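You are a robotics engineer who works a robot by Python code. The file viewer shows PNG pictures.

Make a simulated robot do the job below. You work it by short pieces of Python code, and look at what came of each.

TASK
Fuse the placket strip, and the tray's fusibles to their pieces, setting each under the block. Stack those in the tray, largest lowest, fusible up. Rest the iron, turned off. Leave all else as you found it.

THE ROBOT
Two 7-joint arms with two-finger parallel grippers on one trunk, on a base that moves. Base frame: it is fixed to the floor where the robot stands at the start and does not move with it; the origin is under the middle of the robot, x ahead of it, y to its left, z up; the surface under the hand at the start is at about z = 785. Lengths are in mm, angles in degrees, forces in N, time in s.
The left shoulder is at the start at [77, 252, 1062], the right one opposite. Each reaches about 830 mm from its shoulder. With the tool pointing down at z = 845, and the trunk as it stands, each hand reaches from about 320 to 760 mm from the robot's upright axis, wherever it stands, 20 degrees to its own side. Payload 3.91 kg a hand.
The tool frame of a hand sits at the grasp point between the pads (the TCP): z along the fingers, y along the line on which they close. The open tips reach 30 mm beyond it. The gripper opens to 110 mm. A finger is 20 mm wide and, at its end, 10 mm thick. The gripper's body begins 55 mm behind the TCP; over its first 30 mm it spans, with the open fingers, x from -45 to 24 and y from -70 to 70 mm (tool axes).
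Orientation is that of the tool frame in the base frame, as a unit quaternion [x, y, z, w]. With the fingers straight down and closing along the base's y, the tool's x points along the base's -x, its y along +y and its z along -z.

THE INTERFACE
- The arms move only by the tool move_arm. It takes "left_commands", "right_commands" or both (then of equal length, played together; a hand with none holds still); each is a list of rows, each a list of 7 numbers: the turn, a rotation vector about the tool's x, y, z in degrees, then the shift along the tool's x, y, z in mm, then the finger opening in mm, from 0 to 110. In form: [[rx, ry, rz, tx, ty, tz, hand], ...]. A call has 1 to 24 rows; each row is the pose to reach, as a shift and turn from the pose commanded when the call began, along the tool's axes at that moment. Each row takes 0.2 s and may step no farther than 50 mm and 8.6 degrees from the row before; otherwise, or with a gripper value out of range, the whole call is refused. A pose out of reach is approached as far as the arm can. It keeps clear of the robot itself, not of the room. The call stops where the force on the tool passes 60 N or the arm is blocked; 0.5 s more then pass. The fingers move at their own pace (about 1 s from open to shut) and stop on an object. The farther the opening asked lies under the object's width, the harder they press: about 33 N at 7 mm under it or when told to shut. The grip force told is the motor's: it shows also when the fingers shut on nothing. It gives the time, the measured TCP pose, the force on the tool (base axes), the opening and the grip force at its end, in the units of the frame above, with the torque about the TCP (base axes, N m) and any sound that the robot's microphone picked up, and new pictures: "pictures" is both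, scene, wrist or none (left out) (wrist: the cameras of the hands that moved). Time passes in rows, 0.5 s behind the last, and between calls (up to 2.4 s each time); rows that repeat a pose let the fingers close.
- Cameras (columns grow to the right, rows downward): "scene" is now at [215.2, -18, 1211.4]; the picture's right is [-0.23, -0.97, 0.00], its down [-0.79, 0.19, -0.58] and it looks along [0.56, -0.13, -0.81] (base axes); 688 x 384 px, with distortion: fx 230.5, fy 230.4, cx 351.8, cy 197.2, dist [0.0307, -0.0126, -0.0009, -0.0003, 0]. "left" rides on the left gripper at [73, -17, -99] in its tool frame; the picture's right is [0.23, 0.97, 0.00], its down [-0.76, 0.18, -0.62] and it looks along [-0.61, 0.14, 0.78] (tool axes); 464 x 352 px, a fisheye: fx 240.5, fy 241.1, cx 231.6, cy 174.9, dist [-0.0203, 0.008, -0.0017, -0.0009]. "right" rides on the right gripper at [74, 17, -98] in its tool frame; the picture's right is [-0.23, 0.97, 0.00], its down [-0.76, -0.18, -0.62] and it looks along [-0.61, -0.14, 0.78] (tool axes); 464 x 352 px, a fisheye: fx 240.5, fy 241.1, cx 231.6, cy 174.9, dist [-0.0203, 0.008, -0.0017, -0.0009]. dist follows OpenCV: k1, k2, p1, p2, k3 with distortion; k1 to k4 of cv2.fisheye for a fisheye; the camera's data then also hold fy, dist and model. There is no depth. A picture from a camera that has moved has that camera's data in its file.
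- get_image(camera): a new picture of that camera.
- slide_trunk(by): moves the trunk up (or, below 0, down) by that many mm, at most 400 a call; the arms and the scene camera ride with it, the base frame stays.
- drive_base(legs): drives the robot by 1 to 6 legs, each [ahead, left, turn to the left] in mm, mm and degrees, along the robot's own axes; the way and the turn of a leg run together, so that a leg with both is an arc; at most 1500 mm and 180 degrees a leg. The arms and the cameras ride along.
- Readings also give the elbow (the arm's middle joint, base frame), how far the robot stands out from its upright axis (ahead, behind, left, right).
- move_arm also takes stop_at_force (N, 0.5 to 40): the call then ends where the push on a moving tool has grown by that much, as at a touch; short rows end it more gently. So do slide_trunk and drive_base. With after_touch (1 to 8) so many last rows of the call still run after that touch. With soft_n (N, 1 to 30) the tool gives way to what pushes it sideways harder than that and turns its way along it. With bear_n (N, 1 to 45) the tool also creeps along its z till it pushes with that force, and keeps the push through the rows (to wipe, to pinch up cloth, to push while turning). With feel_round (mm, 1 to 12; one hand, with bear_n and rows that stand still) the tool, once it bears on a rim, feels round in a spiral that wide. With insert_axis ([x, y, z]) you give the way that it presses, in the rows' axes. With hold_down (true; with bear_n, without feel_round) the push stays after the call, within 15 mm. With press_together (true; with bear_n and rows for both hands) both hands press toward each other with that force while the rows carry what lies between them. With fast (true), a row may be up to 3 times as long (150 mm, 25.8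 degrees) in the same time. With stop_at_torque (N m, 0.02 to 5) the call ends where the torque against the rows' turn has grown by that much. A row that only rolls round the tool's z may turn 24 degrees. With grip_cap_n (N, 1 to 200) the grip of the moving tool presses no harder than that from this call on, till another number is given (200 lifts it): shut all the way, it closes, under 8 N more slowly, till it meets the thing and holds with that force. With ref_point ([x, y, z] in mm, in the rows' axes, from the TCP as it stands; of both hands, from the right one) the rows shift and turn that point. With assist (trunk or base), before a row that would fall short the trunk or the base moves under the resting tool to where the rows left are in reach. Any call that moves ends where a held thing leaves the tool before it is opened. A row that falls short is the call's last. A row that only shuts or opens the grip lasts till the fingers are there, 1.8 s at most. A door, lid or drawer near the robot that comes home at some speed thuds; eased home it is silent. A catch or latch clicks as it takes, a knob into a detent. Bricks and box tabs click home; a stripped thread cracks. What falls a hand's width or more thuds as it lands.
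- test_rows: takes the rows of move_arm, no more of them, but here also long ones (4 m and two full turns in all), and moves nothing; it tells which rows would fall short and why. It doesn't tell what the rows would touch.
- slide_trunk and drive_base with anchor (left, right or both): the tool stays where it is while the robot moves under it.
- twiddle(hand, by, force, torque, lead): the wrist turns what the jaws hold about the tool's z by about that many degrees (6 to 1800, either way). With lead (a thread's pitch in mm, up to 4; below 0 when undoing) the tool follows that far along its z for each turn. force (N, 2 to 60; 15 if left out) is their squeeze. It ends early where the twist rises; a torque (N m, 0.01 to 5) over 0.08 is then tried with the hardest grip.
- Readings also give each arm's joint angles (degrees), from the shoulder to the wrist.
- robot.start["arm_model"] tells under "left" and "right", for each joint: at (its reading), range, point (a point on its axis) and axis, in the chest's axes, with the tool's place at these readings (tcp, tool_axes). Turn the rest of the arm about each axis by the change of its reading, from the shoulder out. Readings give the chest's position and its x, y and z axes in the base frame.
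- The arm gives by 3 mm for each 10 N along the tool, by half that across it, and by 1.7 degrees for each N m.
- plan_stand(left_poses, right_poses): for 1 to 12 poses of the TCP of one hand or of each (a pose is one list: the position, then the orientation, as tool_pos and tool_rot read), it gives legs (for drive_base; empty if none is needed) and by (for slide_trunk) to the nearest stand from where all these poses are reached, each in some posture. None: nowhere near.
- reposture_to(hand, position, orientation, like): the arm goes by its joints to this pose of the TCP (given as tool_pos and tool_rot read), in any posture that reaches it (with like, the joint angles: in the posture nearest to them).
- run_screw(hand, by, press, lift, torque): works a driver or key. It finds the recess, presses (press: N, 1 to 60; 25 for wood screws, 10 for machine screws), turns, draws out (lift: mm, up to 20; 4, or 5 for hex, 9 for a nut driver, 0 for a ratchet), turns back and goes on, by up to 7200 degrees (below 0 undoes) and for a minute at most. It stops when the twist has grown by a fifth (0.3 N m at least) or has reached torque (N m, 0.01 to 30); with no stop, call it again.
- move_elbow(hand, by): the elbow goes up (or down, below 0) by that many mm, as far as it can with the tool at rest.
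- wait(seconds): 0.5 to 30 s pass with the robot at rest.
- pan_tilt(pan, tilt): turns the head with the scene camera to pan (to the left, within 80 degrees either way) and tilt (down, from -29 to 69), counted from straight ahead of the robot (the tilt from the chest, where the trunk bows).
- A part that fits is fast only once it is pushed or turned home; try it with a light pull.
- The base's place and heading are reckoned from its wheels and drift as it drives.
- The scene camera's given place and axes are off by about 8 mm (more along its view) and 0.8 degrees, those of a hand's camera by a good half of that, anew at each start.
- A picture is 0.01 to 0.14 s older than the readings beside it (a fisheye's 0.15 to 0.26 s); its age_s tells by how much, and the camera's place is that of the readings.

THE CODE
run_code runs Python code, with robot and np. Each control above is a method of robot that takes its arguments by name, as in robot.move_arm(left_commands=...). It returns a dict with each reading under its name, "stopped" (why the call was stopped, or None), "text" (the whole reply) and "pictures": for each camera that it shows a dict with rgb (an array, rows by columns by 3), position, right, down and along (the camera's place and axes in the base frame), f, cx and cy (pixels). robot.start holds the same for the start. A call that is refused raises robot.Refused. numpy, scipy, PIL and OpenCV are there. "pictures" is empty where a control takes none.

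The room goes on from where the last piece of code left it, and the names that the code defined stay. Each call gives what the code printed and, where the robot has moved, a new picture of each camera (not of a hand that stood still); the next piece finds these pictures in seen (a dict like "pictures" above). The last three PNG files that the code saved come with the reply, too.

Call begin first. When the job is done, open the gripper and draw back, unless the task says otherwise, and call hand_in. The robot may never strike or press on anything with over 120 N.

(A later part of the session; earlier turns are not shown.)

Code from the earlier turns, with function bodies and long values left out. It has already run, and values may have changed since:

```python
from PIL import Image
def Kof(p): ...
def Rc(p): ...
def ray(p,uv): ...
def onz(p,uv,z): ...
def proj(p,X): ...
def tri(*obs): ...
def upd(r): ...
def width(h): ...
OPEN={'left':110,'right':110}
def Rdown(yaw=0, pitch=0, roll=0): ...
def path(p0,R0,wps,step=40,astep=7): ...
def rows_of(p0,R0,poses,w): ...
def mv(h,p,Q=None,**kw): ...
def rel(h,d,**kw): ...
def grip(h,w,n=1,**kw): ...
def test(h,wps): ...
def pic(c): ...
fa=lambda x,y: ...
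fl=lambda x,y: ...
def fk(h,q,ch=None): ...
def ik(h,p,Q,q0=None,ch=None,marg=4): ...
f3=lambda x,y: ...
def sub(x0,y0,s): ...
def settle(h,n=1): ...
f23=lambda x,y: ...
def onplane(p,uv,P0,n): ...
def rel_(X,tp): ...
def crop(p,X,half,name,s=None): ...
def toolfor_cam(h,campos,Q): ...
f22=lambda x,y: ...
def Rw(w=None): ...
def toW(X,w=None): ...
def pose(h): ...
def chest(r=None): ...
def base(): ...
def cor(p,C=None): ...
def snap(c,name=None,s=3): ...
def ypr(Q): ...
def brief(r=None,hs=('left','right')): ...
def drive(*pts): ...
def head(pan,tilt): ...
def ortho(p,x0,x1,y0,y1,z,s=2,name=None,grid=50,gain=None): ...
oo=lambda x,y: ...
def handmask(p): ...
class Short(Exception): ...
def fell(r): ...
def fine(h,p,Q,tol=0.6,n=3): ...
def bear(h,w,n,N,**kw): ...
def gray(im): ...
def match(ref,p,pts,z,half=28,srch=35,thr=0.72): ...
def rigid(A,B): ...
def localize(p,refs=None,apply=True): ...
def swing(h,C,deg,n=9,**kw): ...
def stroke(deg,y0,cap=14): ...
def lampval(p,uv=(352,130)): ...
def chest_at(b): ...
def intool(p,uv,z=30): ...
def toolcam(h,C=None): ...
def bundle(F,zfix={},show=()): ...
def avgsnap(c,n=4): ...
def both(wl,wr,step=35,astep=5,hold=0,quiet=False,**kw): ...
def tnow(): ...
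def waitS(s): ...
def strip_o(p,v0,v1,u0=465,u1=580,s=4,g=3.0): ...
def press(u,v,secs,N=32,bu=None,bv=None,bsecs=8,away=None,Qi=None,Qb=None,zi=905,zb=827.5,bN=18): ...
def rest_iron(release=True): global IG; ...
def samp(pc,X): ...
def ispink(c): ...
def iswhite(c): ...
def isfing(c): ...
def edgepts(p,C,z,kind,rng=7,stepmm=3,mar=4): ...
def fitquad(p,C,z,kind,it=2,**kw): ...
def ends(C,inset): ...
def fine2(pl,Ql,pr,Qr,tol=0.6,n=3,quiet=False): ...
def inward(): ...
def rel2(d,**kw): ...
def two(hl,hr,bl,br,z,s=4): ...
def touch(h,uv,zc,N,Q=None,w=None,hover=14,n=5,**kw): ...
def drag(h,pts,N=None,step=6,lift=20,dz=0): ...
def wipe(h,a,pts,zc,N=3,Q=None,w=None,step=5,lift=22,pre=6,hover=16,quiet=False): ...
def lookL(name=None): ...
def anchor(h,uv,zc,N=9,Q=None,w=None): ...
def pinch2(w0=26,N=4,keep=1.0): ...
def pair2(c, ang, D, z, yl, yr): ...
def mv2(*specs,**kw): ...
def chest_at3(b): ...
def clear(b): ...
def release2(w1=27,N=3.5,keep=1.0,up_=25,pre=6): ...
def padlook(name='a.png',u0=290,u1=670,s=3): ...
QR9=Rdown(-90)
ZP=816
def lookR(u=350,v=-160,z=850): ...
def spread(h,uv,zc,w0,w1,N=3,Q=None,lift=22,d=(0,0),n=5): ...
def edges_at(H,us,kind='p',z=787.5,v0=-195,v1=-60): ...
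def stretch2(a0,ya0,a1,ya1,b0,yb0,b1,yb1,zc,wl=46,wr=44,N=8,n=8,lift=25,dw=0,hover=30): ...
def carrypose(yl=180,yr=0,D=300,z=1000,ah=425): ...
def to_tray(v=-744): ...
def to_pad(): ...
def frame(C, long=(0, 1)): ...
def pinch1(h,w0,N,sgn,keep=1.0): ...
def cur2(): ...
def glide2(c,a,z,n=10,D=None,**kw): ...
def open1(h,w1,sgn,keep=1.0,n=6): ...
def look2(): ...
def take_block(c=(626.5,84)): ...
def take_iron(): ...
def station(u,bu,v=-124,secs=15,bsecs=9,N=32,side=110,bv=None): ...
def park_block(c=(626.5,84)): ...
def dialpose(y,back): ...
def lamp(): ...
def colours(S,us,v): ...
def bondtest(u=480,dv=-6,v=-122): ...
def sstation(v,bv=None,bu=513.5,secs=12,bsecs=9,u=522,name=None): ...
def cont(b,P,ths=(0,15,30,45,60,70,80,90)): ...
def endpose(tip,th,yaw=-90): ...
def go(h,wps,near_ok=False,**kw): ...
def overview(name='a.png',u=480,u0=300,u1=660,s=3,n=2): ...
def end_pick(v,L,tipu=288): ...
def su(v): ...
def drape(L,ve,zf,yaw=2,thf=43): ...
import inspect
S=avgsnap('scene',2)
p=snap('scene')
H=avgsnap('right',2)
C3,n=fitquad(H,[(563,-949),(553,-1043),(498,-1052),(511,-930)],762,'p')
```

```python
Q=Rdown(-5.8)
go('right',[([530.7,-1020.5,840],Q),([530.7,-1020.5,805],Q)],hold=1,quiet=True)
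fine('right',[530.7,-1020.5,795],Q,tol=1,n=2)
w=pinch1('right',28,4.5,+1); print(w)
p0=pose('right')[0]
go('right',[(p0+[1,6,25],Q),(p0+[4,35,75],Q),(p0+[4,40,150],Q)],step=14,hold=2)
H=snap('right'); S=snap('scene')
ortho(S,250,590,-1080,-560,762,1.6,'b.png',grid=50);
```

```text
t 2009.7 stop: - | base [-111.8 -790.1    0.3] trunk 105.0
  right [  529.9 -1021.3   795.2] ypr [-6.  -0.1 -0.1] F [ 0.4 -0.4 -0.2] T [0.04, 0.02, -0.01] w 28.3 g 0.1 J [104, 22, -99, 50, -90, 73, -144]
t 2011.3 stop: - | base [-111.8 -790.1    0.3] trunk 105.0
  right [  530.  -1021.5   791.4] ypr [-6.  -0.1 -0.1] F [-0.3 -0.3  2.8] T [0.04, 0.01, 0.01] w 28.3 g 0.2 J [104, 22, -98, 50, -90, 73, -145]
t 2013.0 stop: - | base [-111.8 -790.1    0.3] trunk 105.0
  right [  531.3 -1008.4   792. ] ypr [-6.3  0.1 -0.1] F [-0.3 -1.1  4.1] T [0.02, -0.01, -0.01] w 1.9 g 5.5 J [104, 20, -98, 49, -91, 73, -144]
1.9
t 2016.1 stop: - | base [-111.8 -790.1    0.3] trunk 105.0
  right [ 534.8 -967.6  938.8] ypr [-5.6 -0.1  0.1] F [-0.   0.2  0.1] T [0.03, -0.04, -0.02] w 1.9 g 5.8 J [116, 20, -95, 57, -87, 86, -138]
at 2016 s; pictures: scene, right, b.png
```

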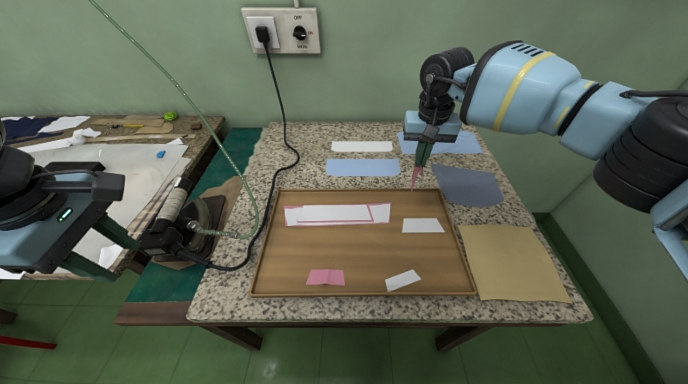

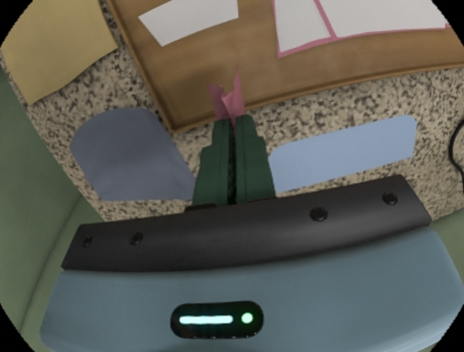

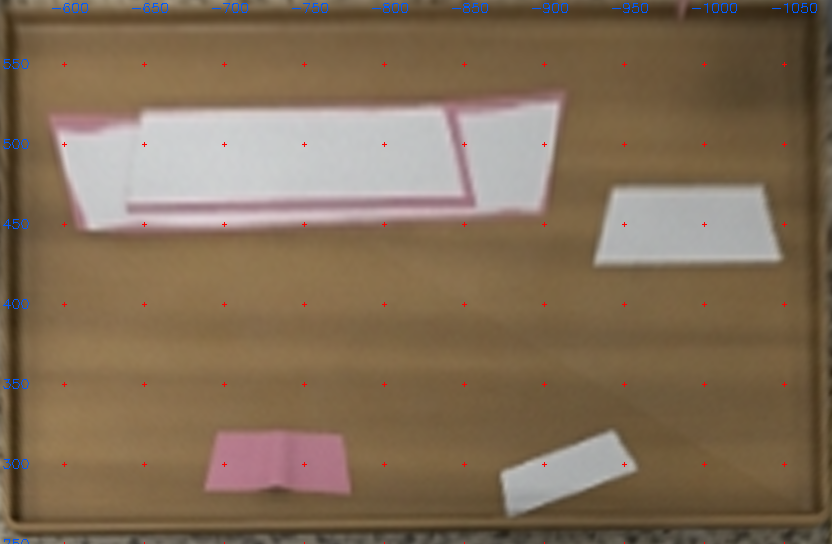

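```python
go('right',[([420,-970,1010],Rdown(-5.8)),([285,-980,1080],Rdown(-5.8))],step=22,quiet=True)
S=to_pad()
print(pose('left')[0],ypr(pose('left')[1]),pose('right')[0],ypr(pose('right')[1]))
go('right',[([380,-200,1020],Rdown(-60)),([430,-126,945],QR9)],step=20,astep=5,hold=3)
S=snap('scene'); HL=snap('left'); H=snap('right')
```

```text
t 2029.9 stop: - | base [ -2.3  -6.5 -19.9] trunk 104.0
  left [ 449.4  191.4 1000.9] ypr [70.2 -0.  -0.3] F [-0.9  0.  -1. ] T [0.0, -0.02, -0.01] w 40.6 g 0.1 J [101, 78, -65, 133, -85, 100, -35]
  right [ 308.7 -321.2 1081.2] ypr [-25.6  -0.    0.1] F [0.4 0.1 0.6] T [-0.01, -0.01, 0.02] w 1.9 g 5.6 J [131, 47, -85, 122, -72, 98, -98]
localize: 76/89, rms 1.2, turn -0.60, shift [ -6.  -14.9] at [ 600.1 -273.7]
[ -5.4 -15.1 -20.5]
[ 448.3  178.  1000.9] [69.6 -0.  -0.3] [ 302.3 -333.1 1081.2] [-26.2  -0.    0.1]
t 2034.3 stop: - | base [ -5.2 -15.1 -20.5] trunk 104.0
  right [ 431.4 -125.6  942.8] ypr [-89.7  -0.1  -0.4] F [0.7 0.1 0.2] T [0.01, 0.01, -0.02] w 1.9 g 5.7 J [122, 5, -98, 92, -84, 82, -25]
at 2035 s; pictures: scene, right, left
```

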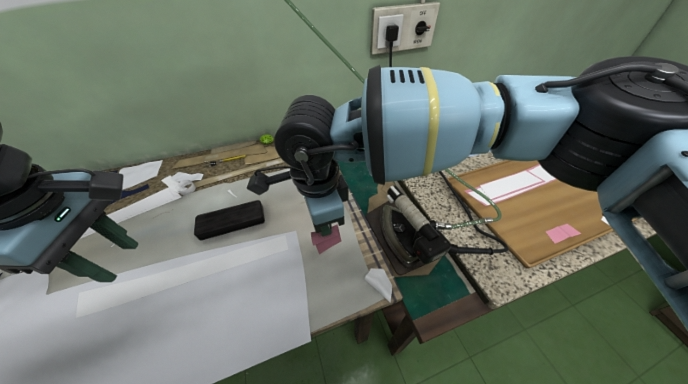

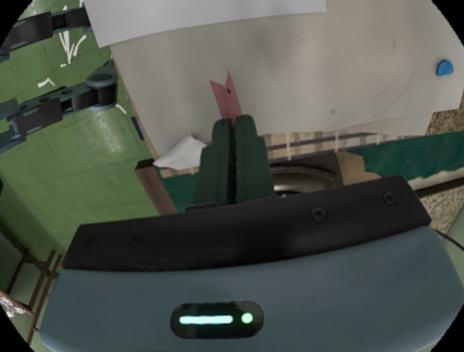

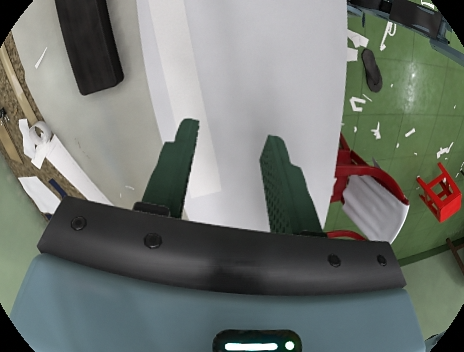

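```python
go('right',[([462,-126,905],QR9)],hold=3,quiet=True)
go('right',[([440,-126,882],QR9),([405,-126,860],QR9),([372,-126,846],QR9)],step=8,hold=2)
H=snap('right'); S=snap('scene')
Image.fromarray(H['rgb'][30:170,130:370].astype(np.uint8)).resize((960,560),Image.BICUBIC).save('a.png')
Image.fromarray(S['rgb'][200:320,260:420].astype(np.uint8)).resize((800,600),Image.BICUBIC).save('b.png')
```

```text
t 2039.4 stop: - | base [ -5.1 -15.1 -20.5] trunk 104.0
  right [ 372.8 -124.4  847.9] ypr [-90.1   0.   -0.2] F [-0.6  0.1  0.1] T [-0.0, 0.01, -0.02] w 1.9 g 5.7 J [114, 7, -107, 102, -96, 74, -14]
at 2039 s; pictures: scene, right, a.png, b.png
```

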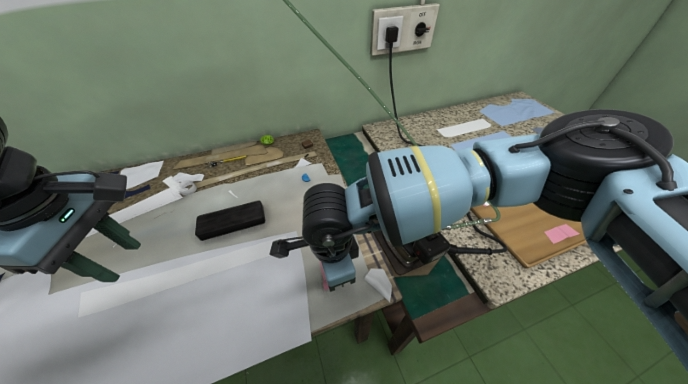

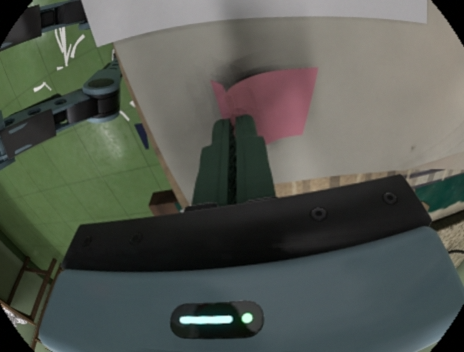

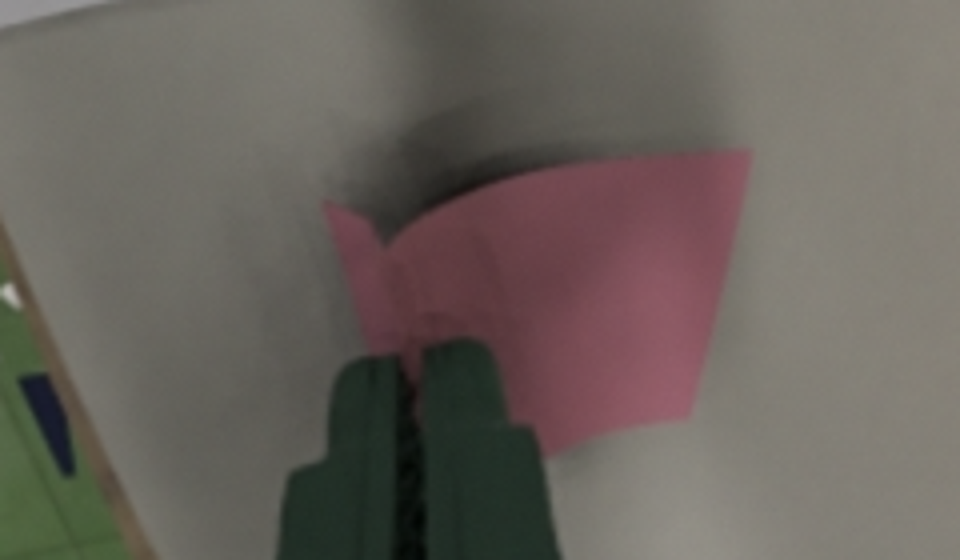

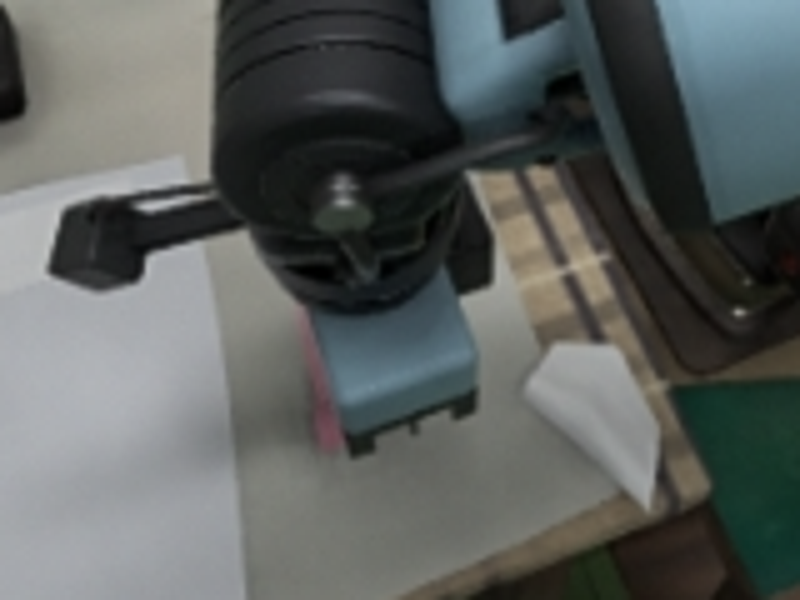

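```python
go('right',[([366,-125,838],QR9),([372,-125,828],QR9),([374,-125,820],QR9)],step=4,hold=2)
H1=snap('right')
bear('right',0,6,4)
open1('right',30,+1)
H2=snap('right')
rel('right',[0,0,25],step=10,quiet=True)
H=overview('b.png',u=400,u0=290,u1=490,s=4)
Image.fromarray(np.hstack([h['rgb'][30:170,130:370] for h in (H1,H2)]).astype(np.uint8)).resize((1440,420),Image.BICUBIC).save('a.png')
```

```text
t 2041.9 stop: - | base [ -5.1 -15.1 -20.5] trunk 104.0
  right [ 374.3 -126.3  819.6] ypr [-90.1   0.   -0.2] F [0.  0.1 0.1] T [-0.01, 0.03, -0.01] w 1.9 g 6.1 J [111, 6, -109, 100, -98, 72, -15]
t 2043.3 stop: - | base [ -5.1 -15.1 -20.5] trunk 104.0
  right [ 374.6 -125.5  815.6] ypr [-90.1   0.   -0.2] F [-0.2 -0.1  2.5] T [0.01, 0.04, -0.01] w 1.9 g 5.9 J [110, 6, -109, 100, -99, 72, -15]
t 2044.8 stop: - | base [ -5.1 -15.1 -20.5] trunk 104.0
  right [ 361.3 -126.5  817.1] ypr [-90.1  -0.    0.2] F [ 1.  -0.6  3.1] T [-0.02, 0.02, -0.03] w 29.5 g 0.1 J [110, 7, -109, 103, -100, 72, -12]
at 2047 s; pictures: scene, right, b.png, a.png
```

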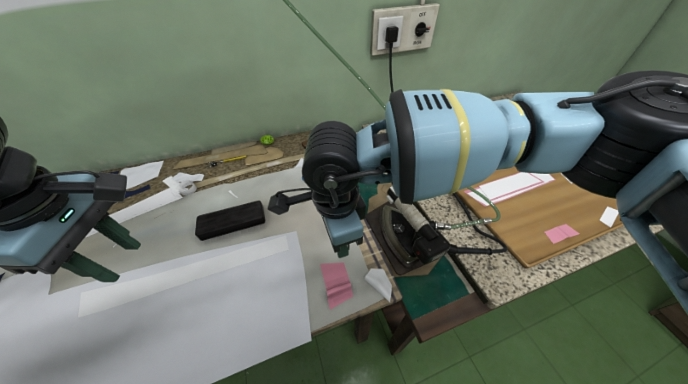

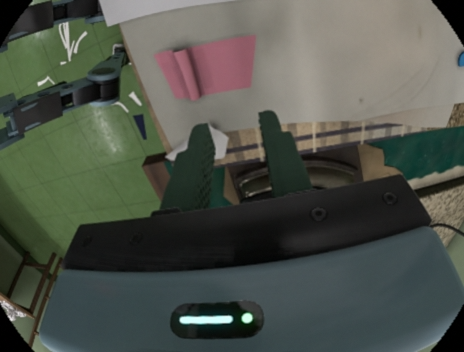

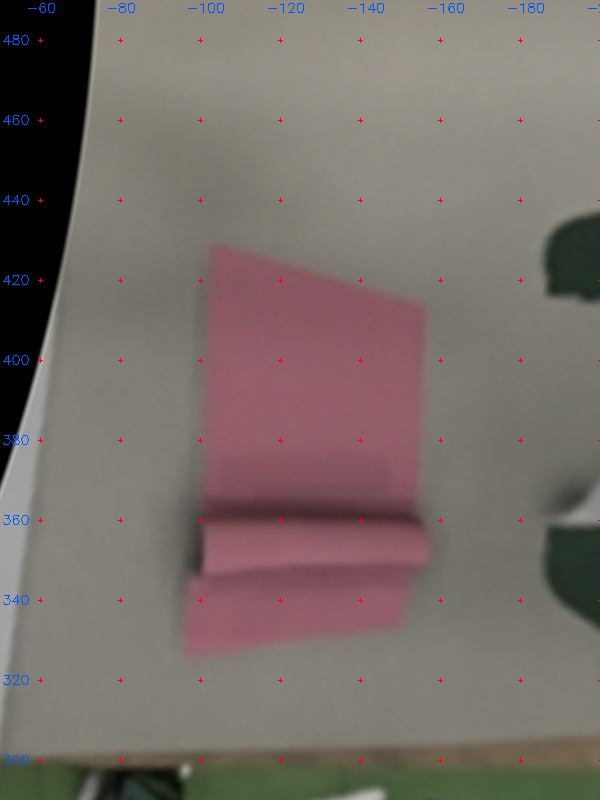

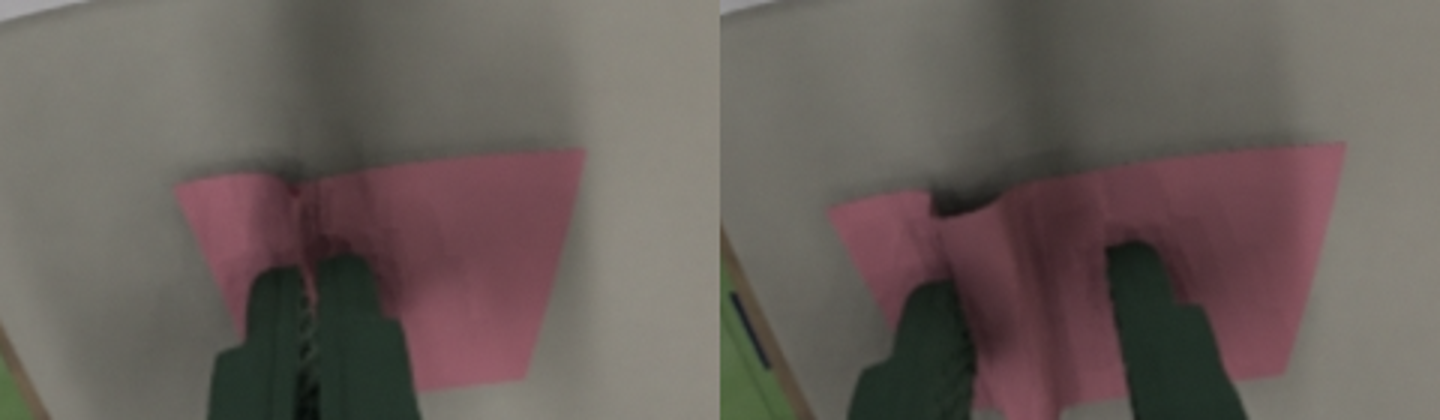

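```python
spread('right',(369,-125),ZP,52,76,N=7,Q=QR9,d=(12,0),n=8)
OPEN['right']=40
H=overview('b.png',u=420,u0=290,u1=490,s=4)
```

```text
t 2049.7 stop: - | base [ -5.1 -15.1 -20.5] trunk 104.0
  right [ 370.2 -124.8  815.4] ypr [-90.  -0.   0.] F [-0.6 -0.8  5.7] T [-0.04, 0.07, 0.01] w 51.6 g 0.1 J [110, 7, -109, 101, -99, 72, -14]
t 2051.7 stop: - | base [ -5.2 -15.1 -20.5] trunk 104.0
  right [ 380.7 -123.6  816.1] ypr [-89.4  -0.2  -0. ] F [-3.2  0.1  7.8] T [0.01, 0.02, -0.03] w 75.6 g 0.0 J [110, 6, -108, 98, -98, 72, -17]
at 2054 s; pictures: scene, right, b.png
```

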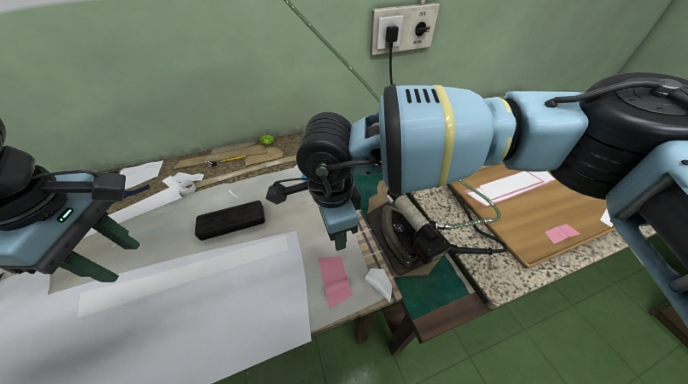

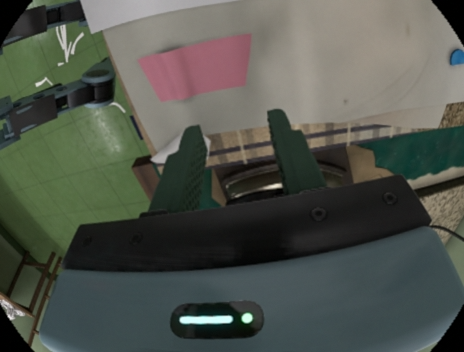

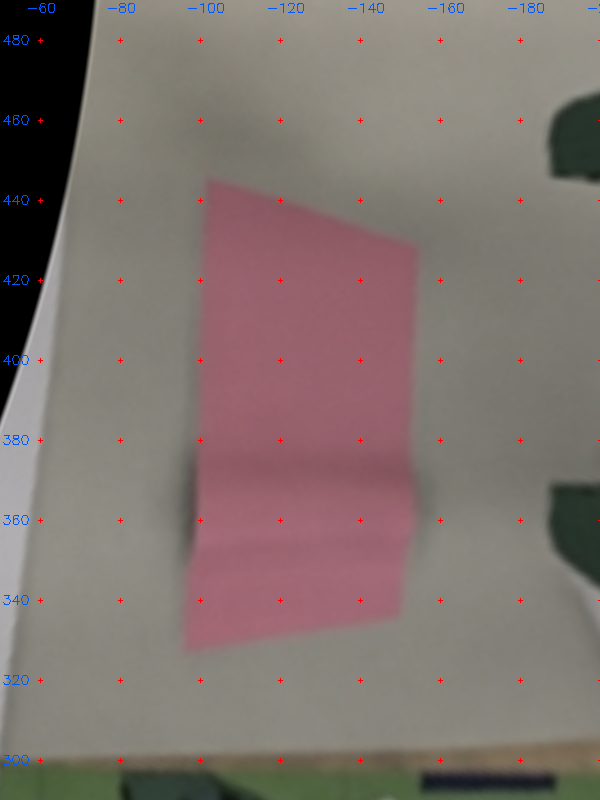

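```python
spread('right',(373,-124),ZP,54,70,N=8,Q=QR9,d=(8,0),n=8)
OPEN['right']=40
H=overview('b.png',u=420,u0=290,u1=490,s=4)
P3,n=fitquad(H,[(450,-101),(433,-154),(337,-149),(328,-96)],787.5,'p'); print(P3,n,[np.linalg.norm(P3[i]-P3[i-1]).round(1) for i in range(4)])
```

```text
t 2056.4 stop: - | base [ -5.1 -15.1 -20.5] trunk 104.0
  right [ 373.  -120.1  816.3] ypr [-90.5  -0.1  -0.1] F [-0.7 -0.9  6.7] T [-0.04, 0.09, 0.02] w 54.3 g 0.1 J [110, 6, -108, 100, -100, 72, -14]
t 2063.8 stop: - | base [ -5.1 -15.1 -20.5] trunk 104.0
  right [ 382.4 -121.9  816.7] ypr [-90.2  -0.2  -0.1] F [-0.6  0.   7. ] T [-0.07, 0.04, 0.01] w 69.4 g 1.4 J [110, 6, -108, 98, -99, 72, -16]
[[ 453.4 -100.7]
 [ 435.2 -153.7]
 [ 342.  -150.4]
 [ 332.8  -96.1]] [17, 29, 16, 38] [np.float64(120.7), np.float64(56.0), np.float64(93.3), np.float64(55.0)]
at 2066 s; pictures: scene, b.png
```

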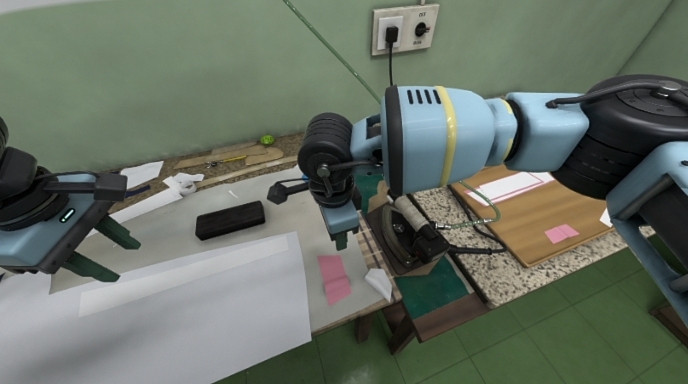

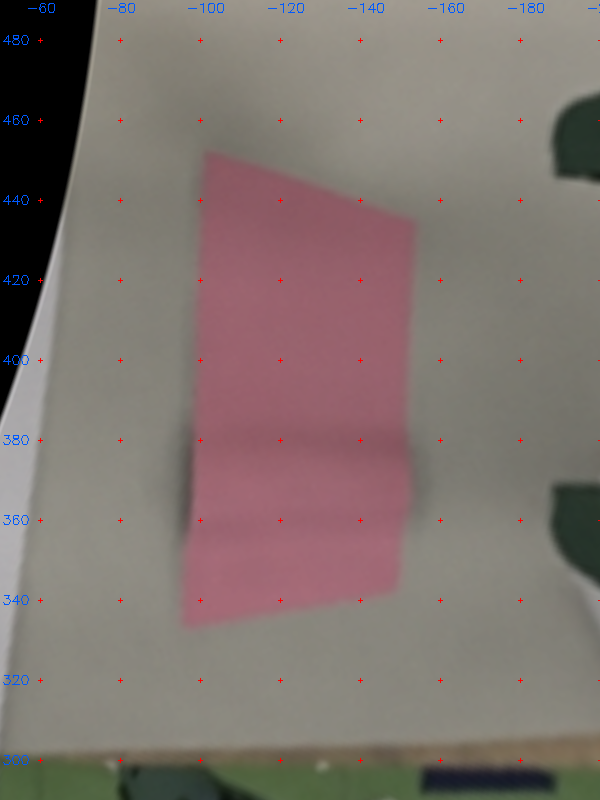

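```python
go('right',[([380,-200,1020],Rdown(-60)),([302,-333,1060],Rdown(-20))],quiet=True)
S=to_tray(-790)
OPEN['right']=28
go('right',[([400,-990,1000],Rdown(0)),([480,-995,905],Rdown(0))],hold=2,quiet=True)
H=avgsnap('right',2)
ortho(H,380,540,-1080,-880,762,4,'a.png',grid=20)
CF3,n=fitquad(H,[(475,-942),(476,-1037),(428,-1048),(426,-931)],762,'w'); print(CF3,n)
```

```text
t 2077.6 stop: - | base [-100.5 -801.7    1.3] trunk 107.0
  left [ 244.7 -455.3 1000.5] ypr [91.6  0.  -0.2] F [ 0.3  0.  -0.5] T [0.03, 0.04, 0.0] w 40.6 g 0.0 J [102, 78, -65, 133, -84, 100, -35]
  right [ 302.3 -982.4 1059.2] ypr [ 2.  -0.   0.1] F [-0.   0.3 -0.1] T [-0.01, 0.01, 0.0] w 40.0 g 0.1 J [130, 48, -86, 123, -74, 97, -104]
localize: 57/87, rms 1.5, turn -0.88, shift [2.  0.8] at [ 604.3 -527.4]
[-102.6 -790.1    0.4]
[[  474.1  -944.1]
 [  474.9 -1036.9]
 [  428.  -1049.1]
 [  427.1  -932.4]] [29, 14, 37, 14]
at 2080 s; pictures: scene, right, left, a.png
```

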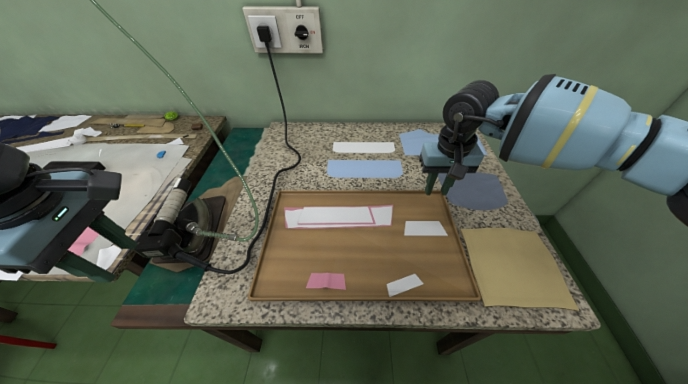

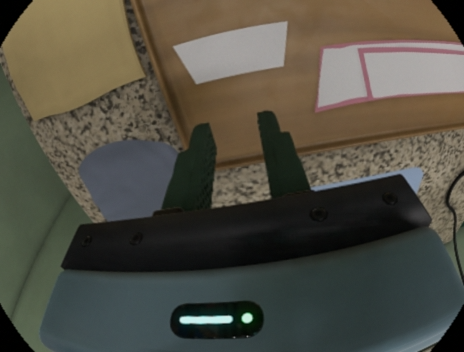

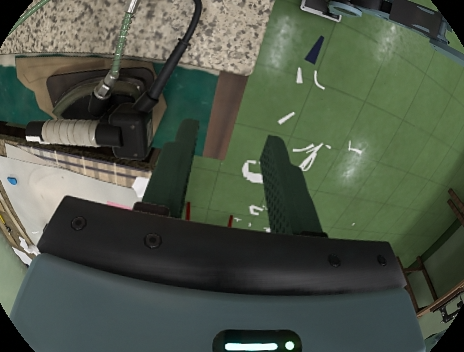

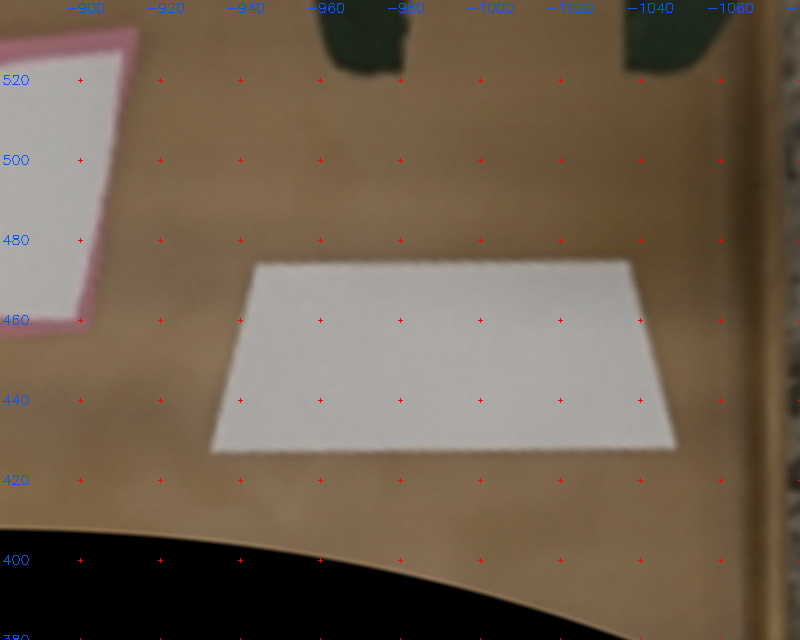

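```python
Q=Rdown(0.4)
go('right',[([451.2,-1013,840],Q),([451.2,-1013,805],Q)],hold=1,quiet=True)
fine('right',[451.2,-1013,795],Q,tol=1,n=2)
w=pinch1('right',28,8,+1); print(w)
H1=snap('right')
p0=pose('right')[0]
go('right',[(p0+[0,4,25],Q),(p0+[0,22,70],Q),(p0+[0,25,130],Q)],step=14,hold=2)
H2=snap('right')
Image.fromarray(np.hstack([h['rgb'][30:170,130:370] for h in (H1,H2)]).astype(np.uint8)).resize((1440,420),Image.BICUBIC).save('a.png')
```

```text
t 2081.8 stop: - | base [-102.7 -789.9    0.4] trunk 107.0
  right [  449.9 -1012.9   794.9] ypr [0.8 0.1 0. ] F [-0.2  0.5 -0.2] T [0.0, -0.03, 0.01] w 27.9 g 0.1 J [104, 37, -98, 84, -99, 73, -131]
t 2083.4 stop: - | base [-102.7 -789.9    0.4] trunk 107.0
  right [  450.9 -1014.    791.3] ypr [0.8 0.2 0. ] F [-0.5 -0.7  5.9] T [0.0, 0.09, -0.01] w 27.9 g 0.1 J [103, 36, -98, 83, -99, 73, -131]
t 2085.1 stop: - | base [-102.7 -789.9    0.4] trunk 107.0
  right [ 452.1 -999.3  791.3] ypr [ 0.7  0.5 -0.1] F [-0.1 -1.6  7.7] T [-0.01, 0.08, 0.0] w 2.0 g 4.7 J [103, 35, -98, 84, -100, 73, -129]
2.0
t 2087.8 stop: - | base [-102.7 -789.9    0.4] trunk 107.0
  right [ 449.9 -974.1  917.5] ypr [ 0.5  0.  -0.1] F [-0.3  0.   0.4] T [0.0, -0.03, -0.04] w 2.0 g 5.5 J [114, 35, -93, 90, -92, 86, -125]
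at 2088 s; pictures: scene, right, a.png
```

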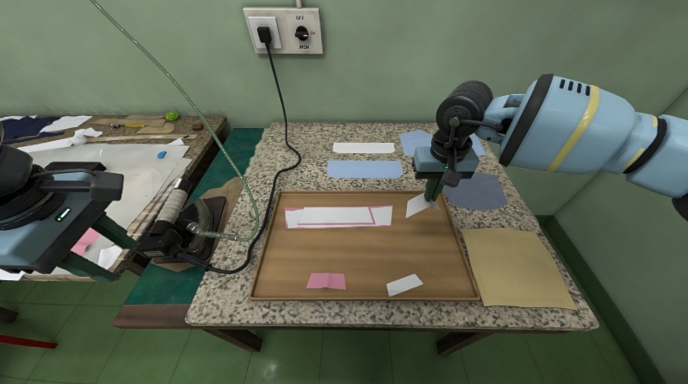

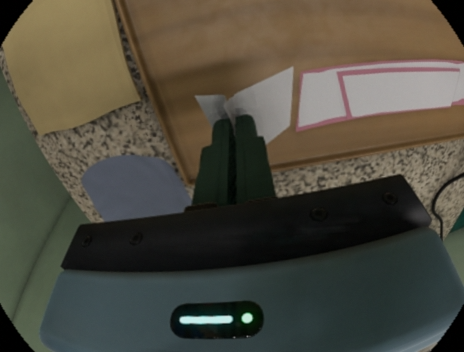

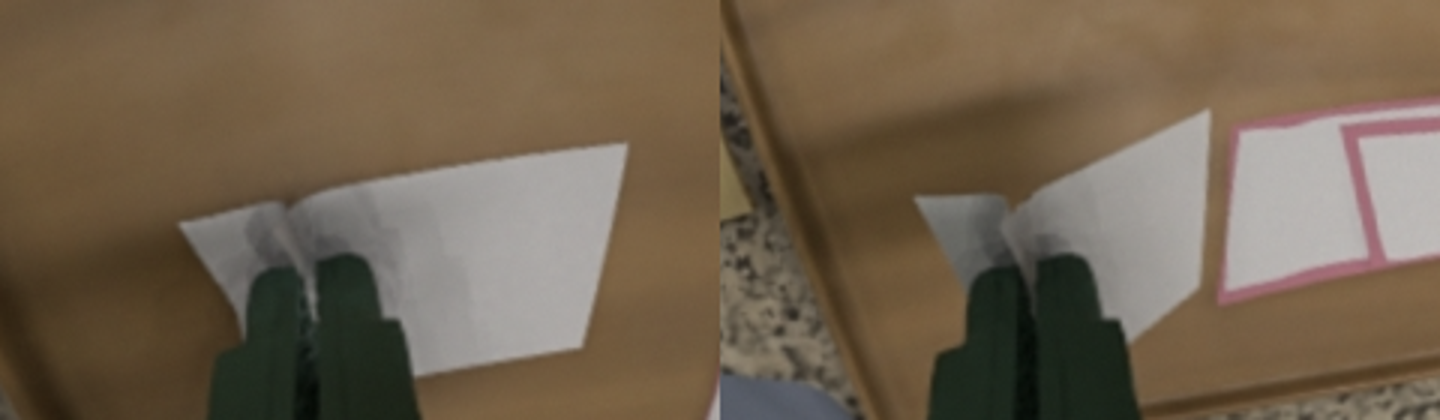

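```python
go('right',[([400,-975,1010],Rdown(0)),([295,-980,1080],Rdown(0))],step=22,quiet=True)
S=to_pad()
ortho(S,290,490,-200,-50,787.5,4,'b.png',grid=20)
go('right',[([380,-200,1020],Rdown(-60)),([385,-150,925],Rdown(-92))],step=20,astep=5,hold=3)
H=avgsnap('right',2)
ortho(H,290,490,-200,-50,787.5,4,'a.png',grid=20);
print(fitquad(S,P3,787.5,'p'))
```

```text
t 2100.4 stop: - | base [ -9.6  -3.2 -18.7] trunk 108.0
  left [ 433.6  203.5 1000. ] ypr [71.4  0.  -0.2] F [-1.   0.9 -0.2] T [0.02, -0.02, 0.01] w 40.6 g 0.0 J [102, 78, -64, 133, -84, 100, -35]
  right [ 300.9 -315.  1079.1] ypr [-19.2  -0.1   0.4] F [-0.1  0.3  0.3] T [0.01, -0.01, -0.02] w 2.0 g 4.9 J [129, 48, -81, 122, -72, 100, -103]
localize: 76/88, rms 1.2, turn -0.78, shift [ -1.8 -20. ] at [ 599.8 -255.8]
[ -7.9 -14.9 -19.5]
t 2104.3 stop: - | base [ -7.7 -14.9 -19.5] trunk 108.0
  right [ 386.6 -149.7  924.9] ypr [-92.1  -0.    0. ] F [ 0.2  0.1 -0.5] T [0.01, 0.03, -0.01] w 2.0 g 5.4 J [118, 13, -97, 104, -90, 83, -16]
(array([[ 452.3, -100. ],
       [ 434. , -152.7],
       [ 340.6, -149.4],
       [ 331.1,  -94.6]]), [16, 29, 16, 38])
at 2104 s; pictures: scene, right, left, b.png, a.png
```

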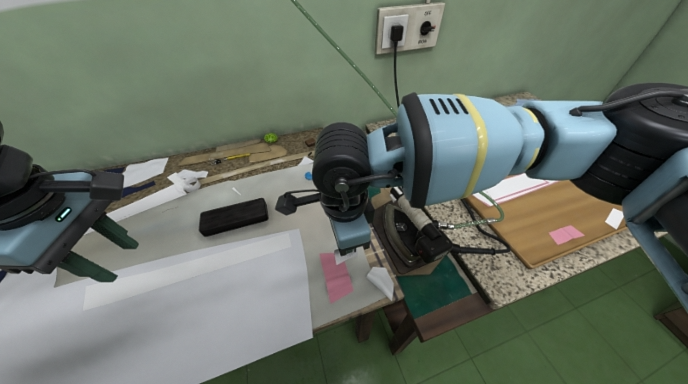

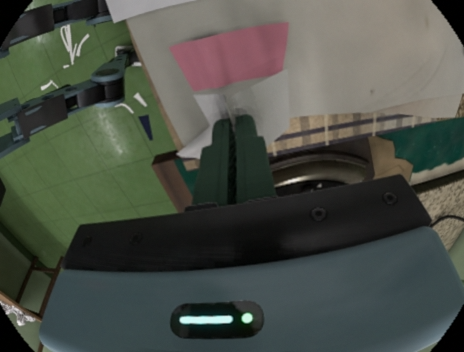

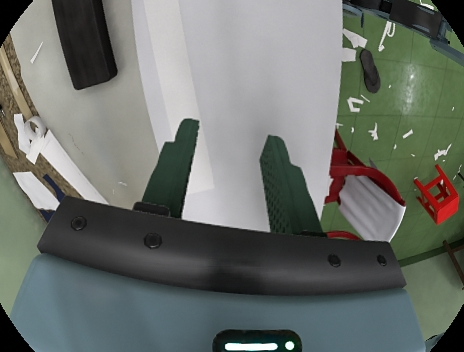

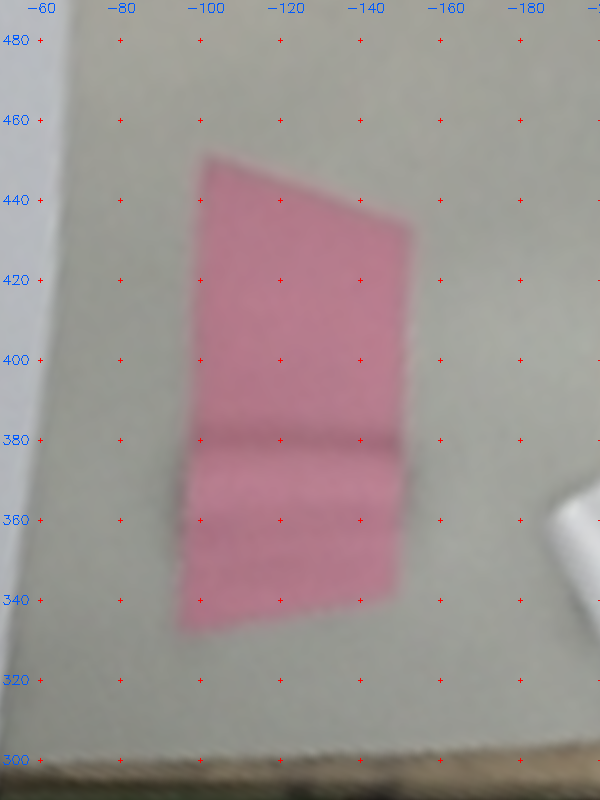

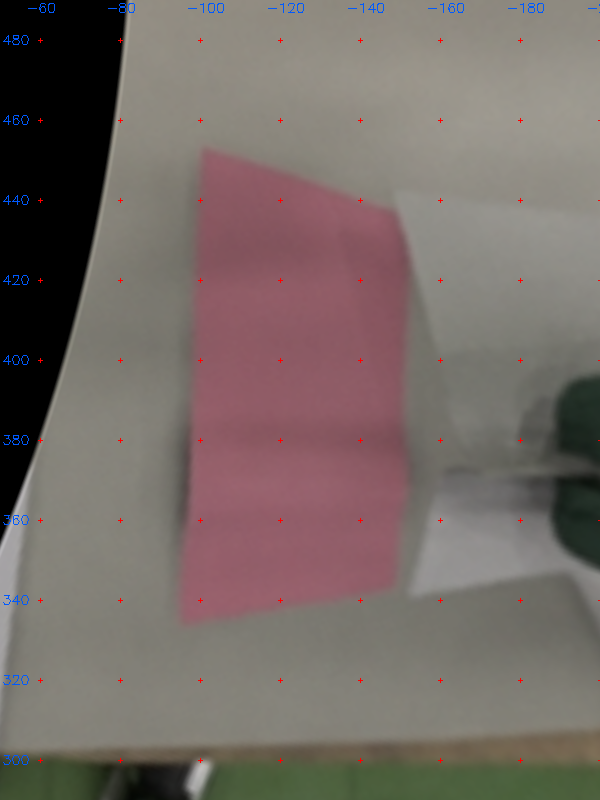

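```python
Q=Rdown(-92.1)
go('right',[([391,-124.8,880],Q),([391,-124.8,862],Q)],step=12,hold=2,quiet=True)
Ha=snap('right')
go('right',[([385,-124.5,846],Q),([380.5,-124.3,832],Q),([379,-124.3,823],Q)],step=4,hold=3)
H=avgsnap('right',2)
Image.fromarray(np.hstack([h['rgb'][30:170,130:370] for h in (Ha,H)]).astype(np.uint8)).resize((1440,420),Image.BICUBIC).save('a.png')
ortho(H,310,470,-170,-80,788,5,'b.png',grid=20);
```

```text
t 2109.3 stop: - | base [ -7.7 -14.9 -19.5] trunk 108.0
  right [ 378.8 -123.5  825.1] ypr [-92.1  -0.    0. ] F [ 0.2  0.  -0. ] T [-0.02, -0.0, 0.0] w 2.0 g 5.2 J [110, 8, -105, 100, -99, 75, -13]
at 2109 s; pictures: scene, right, a.png, b.png
```

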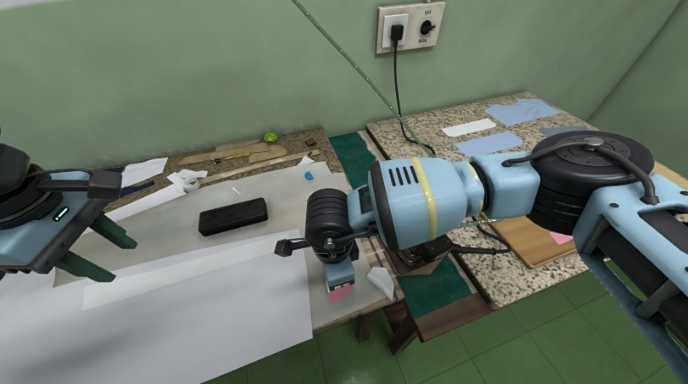

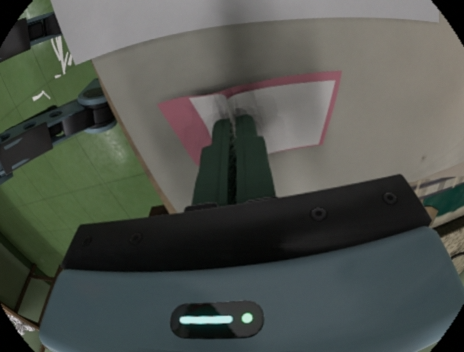

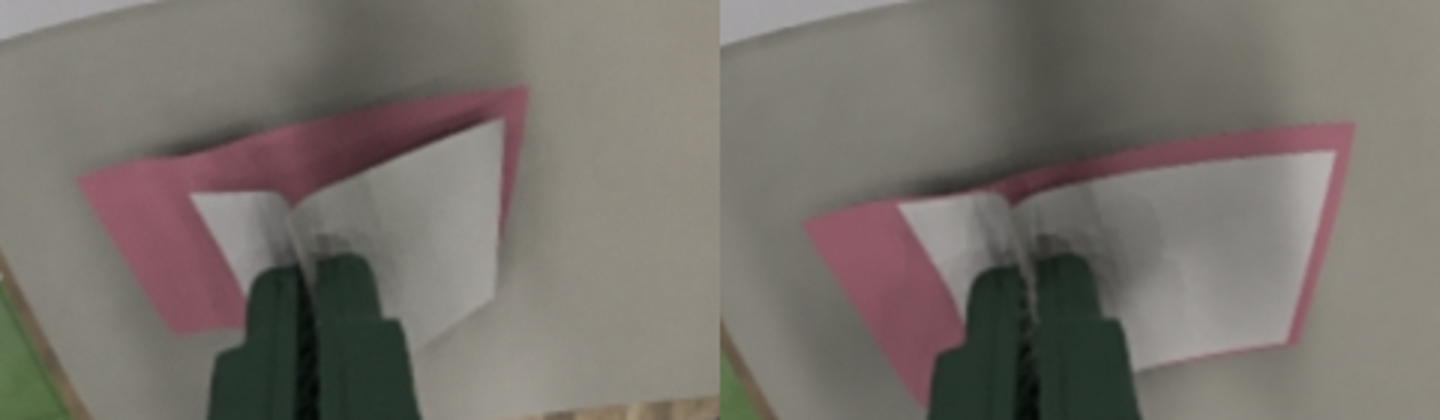

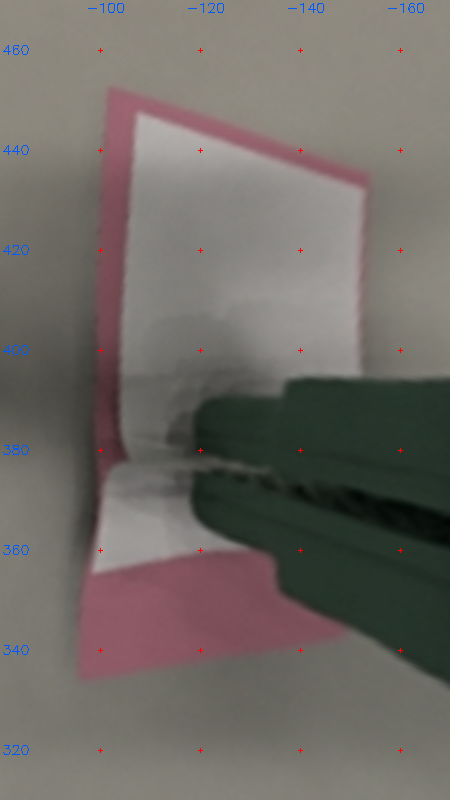

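```python
Q=Rdown(-90.0)
go('right',[([378.5,-124,823],Q),([378.3,-124.2,820],Q)],step=2,astep=1,hold=2,quiet=True)
bear('right',0,6,5)
Ha=snap('right')
open1('right',30,+1)
Hb=snap('right')
rel('right',[0,0,25],step=10,quiet=True)
H=overview('b.png',u=420,u0=290,u1=490,s=4)
Image.fromarray(np.hstack([h['rgb'][30:170,130:370] for h in (Ha,Hb)]).astype(np.uint8)).resize((1440,420),Image.BICUBIC).save('a.png')
```

```text
t 2112.2 stop: - | base [ -7.7 -14.9 -19.5] trunk 108.0
  right [ 378.  -124.2  816.7] ypr [-90.1  -0.    0. ] F [-0.5 -0.6  3.8] T [-0.01, 0.02, 0.0] w 2.0 g 5.2 J [109, 8, -106, 99, -100, 75, -15]
t 2113.7 stop: - | base [ -7.7 -14.9 -19.5] trunk 108.0
  right [ 364.4 -123.1  817.5] ypr [-89.9   0.2   0.2] F [ 2.8 -0.3  4.7] T [0.0, 0.0, -0.04] w 29.9 g 0.1 J [109, 8, -106, 102, -101, 75, -13]
at 2116 s; pictures: scene, right, b.png, a.png
```

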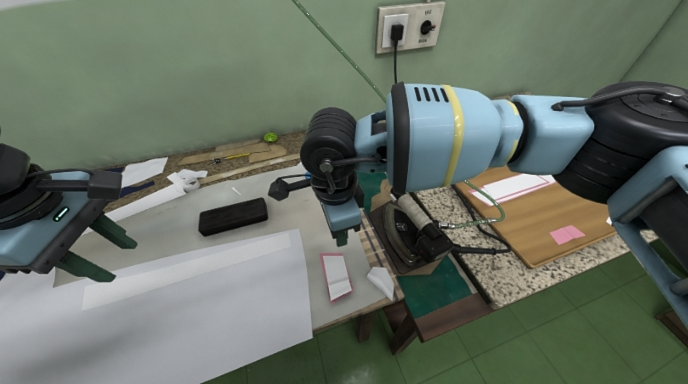

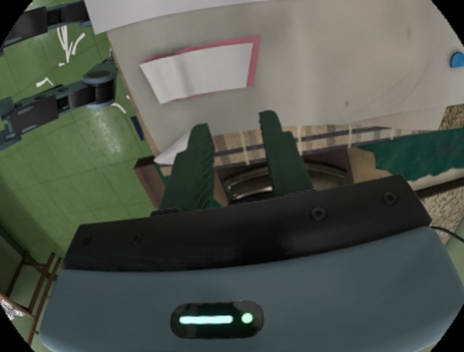

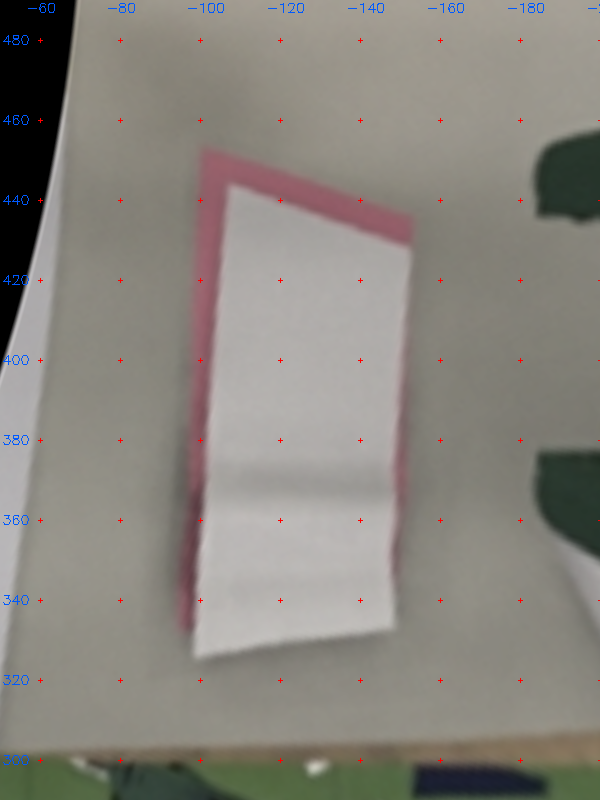

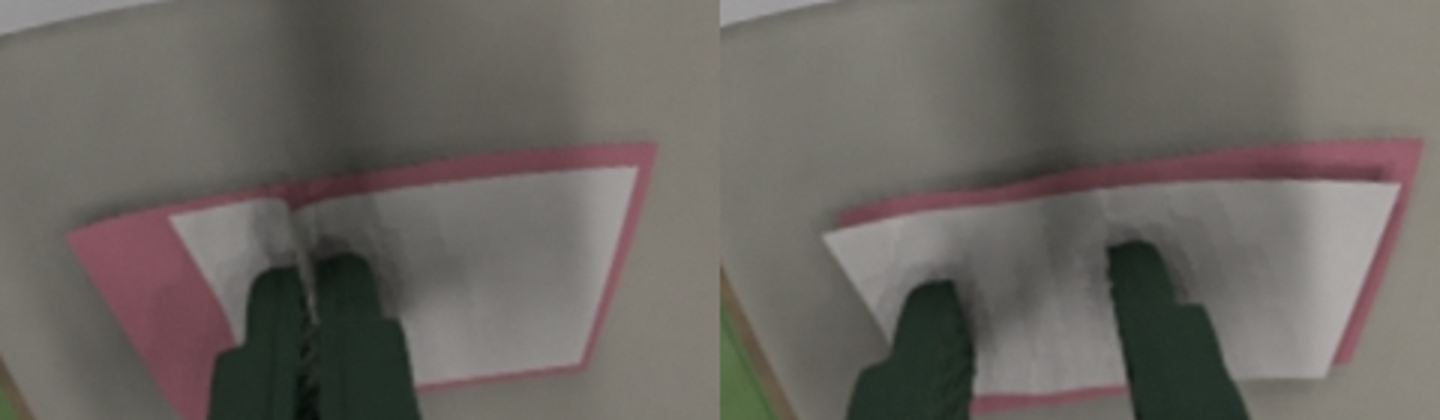

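```python
wipe('right',(398,-125),[(405.5,-122.7)],ZP+.7,2.2,QR9,w=0,step=1.3,lift=25)
OPEN['right']=40
H=overview('b.png',u=420,u0=290,u1=490,s=4)
```

```text
t 2120.7 stop: - | base [ -7.7 -14.9 -19.5] trunk 108.0
  right [ 404.2 -121.9  816.5] ypr [-90.4  -0.    0. ] F [-1.  -0.5  4. ] T [0.01, 0.01, -0.03] w 0.0 g 24.6 J [108, 6, -105, 93, -99, 75, -20]
at 2123 s; pictures: scene, right, b.png
```

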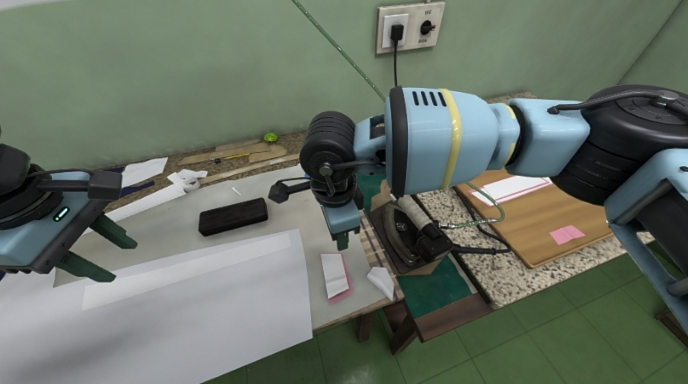

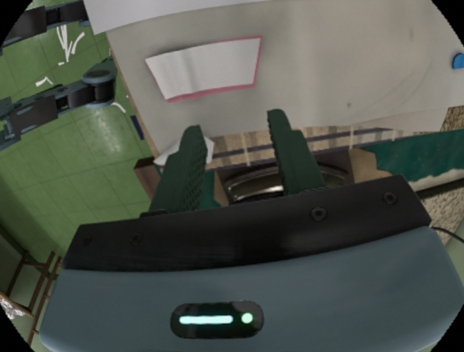

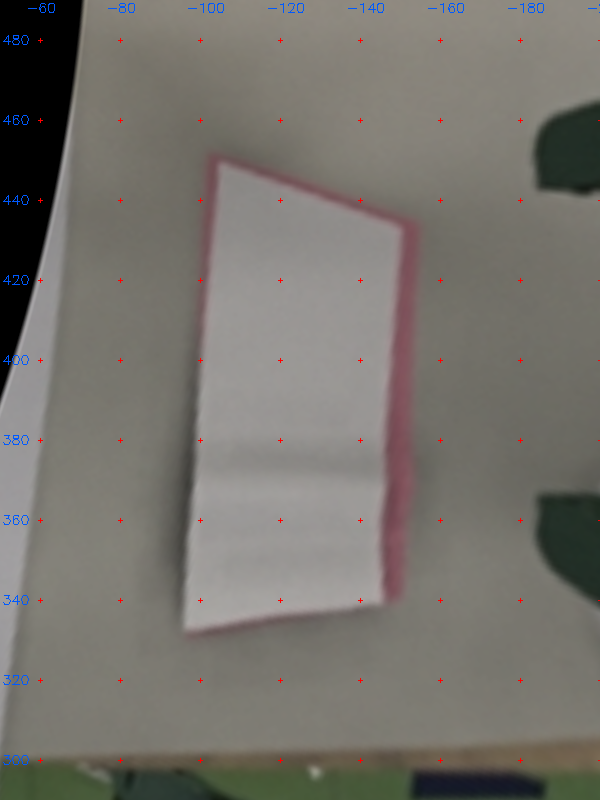

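```python
wipe('right',(380,-122),[(380.3,-124.2,Rdown(-88.8))],ZP+.7,2.2,QR9,w=0,step=0.6,lift=25)
OPEN['right']=40
H=overview('b.png',u=420,u0=290,u1=490,s=4)
```

```text
t 2126.9 stop: - | base [ -7.7 -14.9 -19.5] trunk 108.0
  right [ 380.6 -123.   816.5] ypr [-88.9  -0.4   0.1] F [0.5 2.  3.9] T [0.01, -0.03, -0.03] w 0.2 g 25.7 J [108, 8, -106, 99, -100, 75, -17]
at 2129 s; pictures: scene, right, b.png
```

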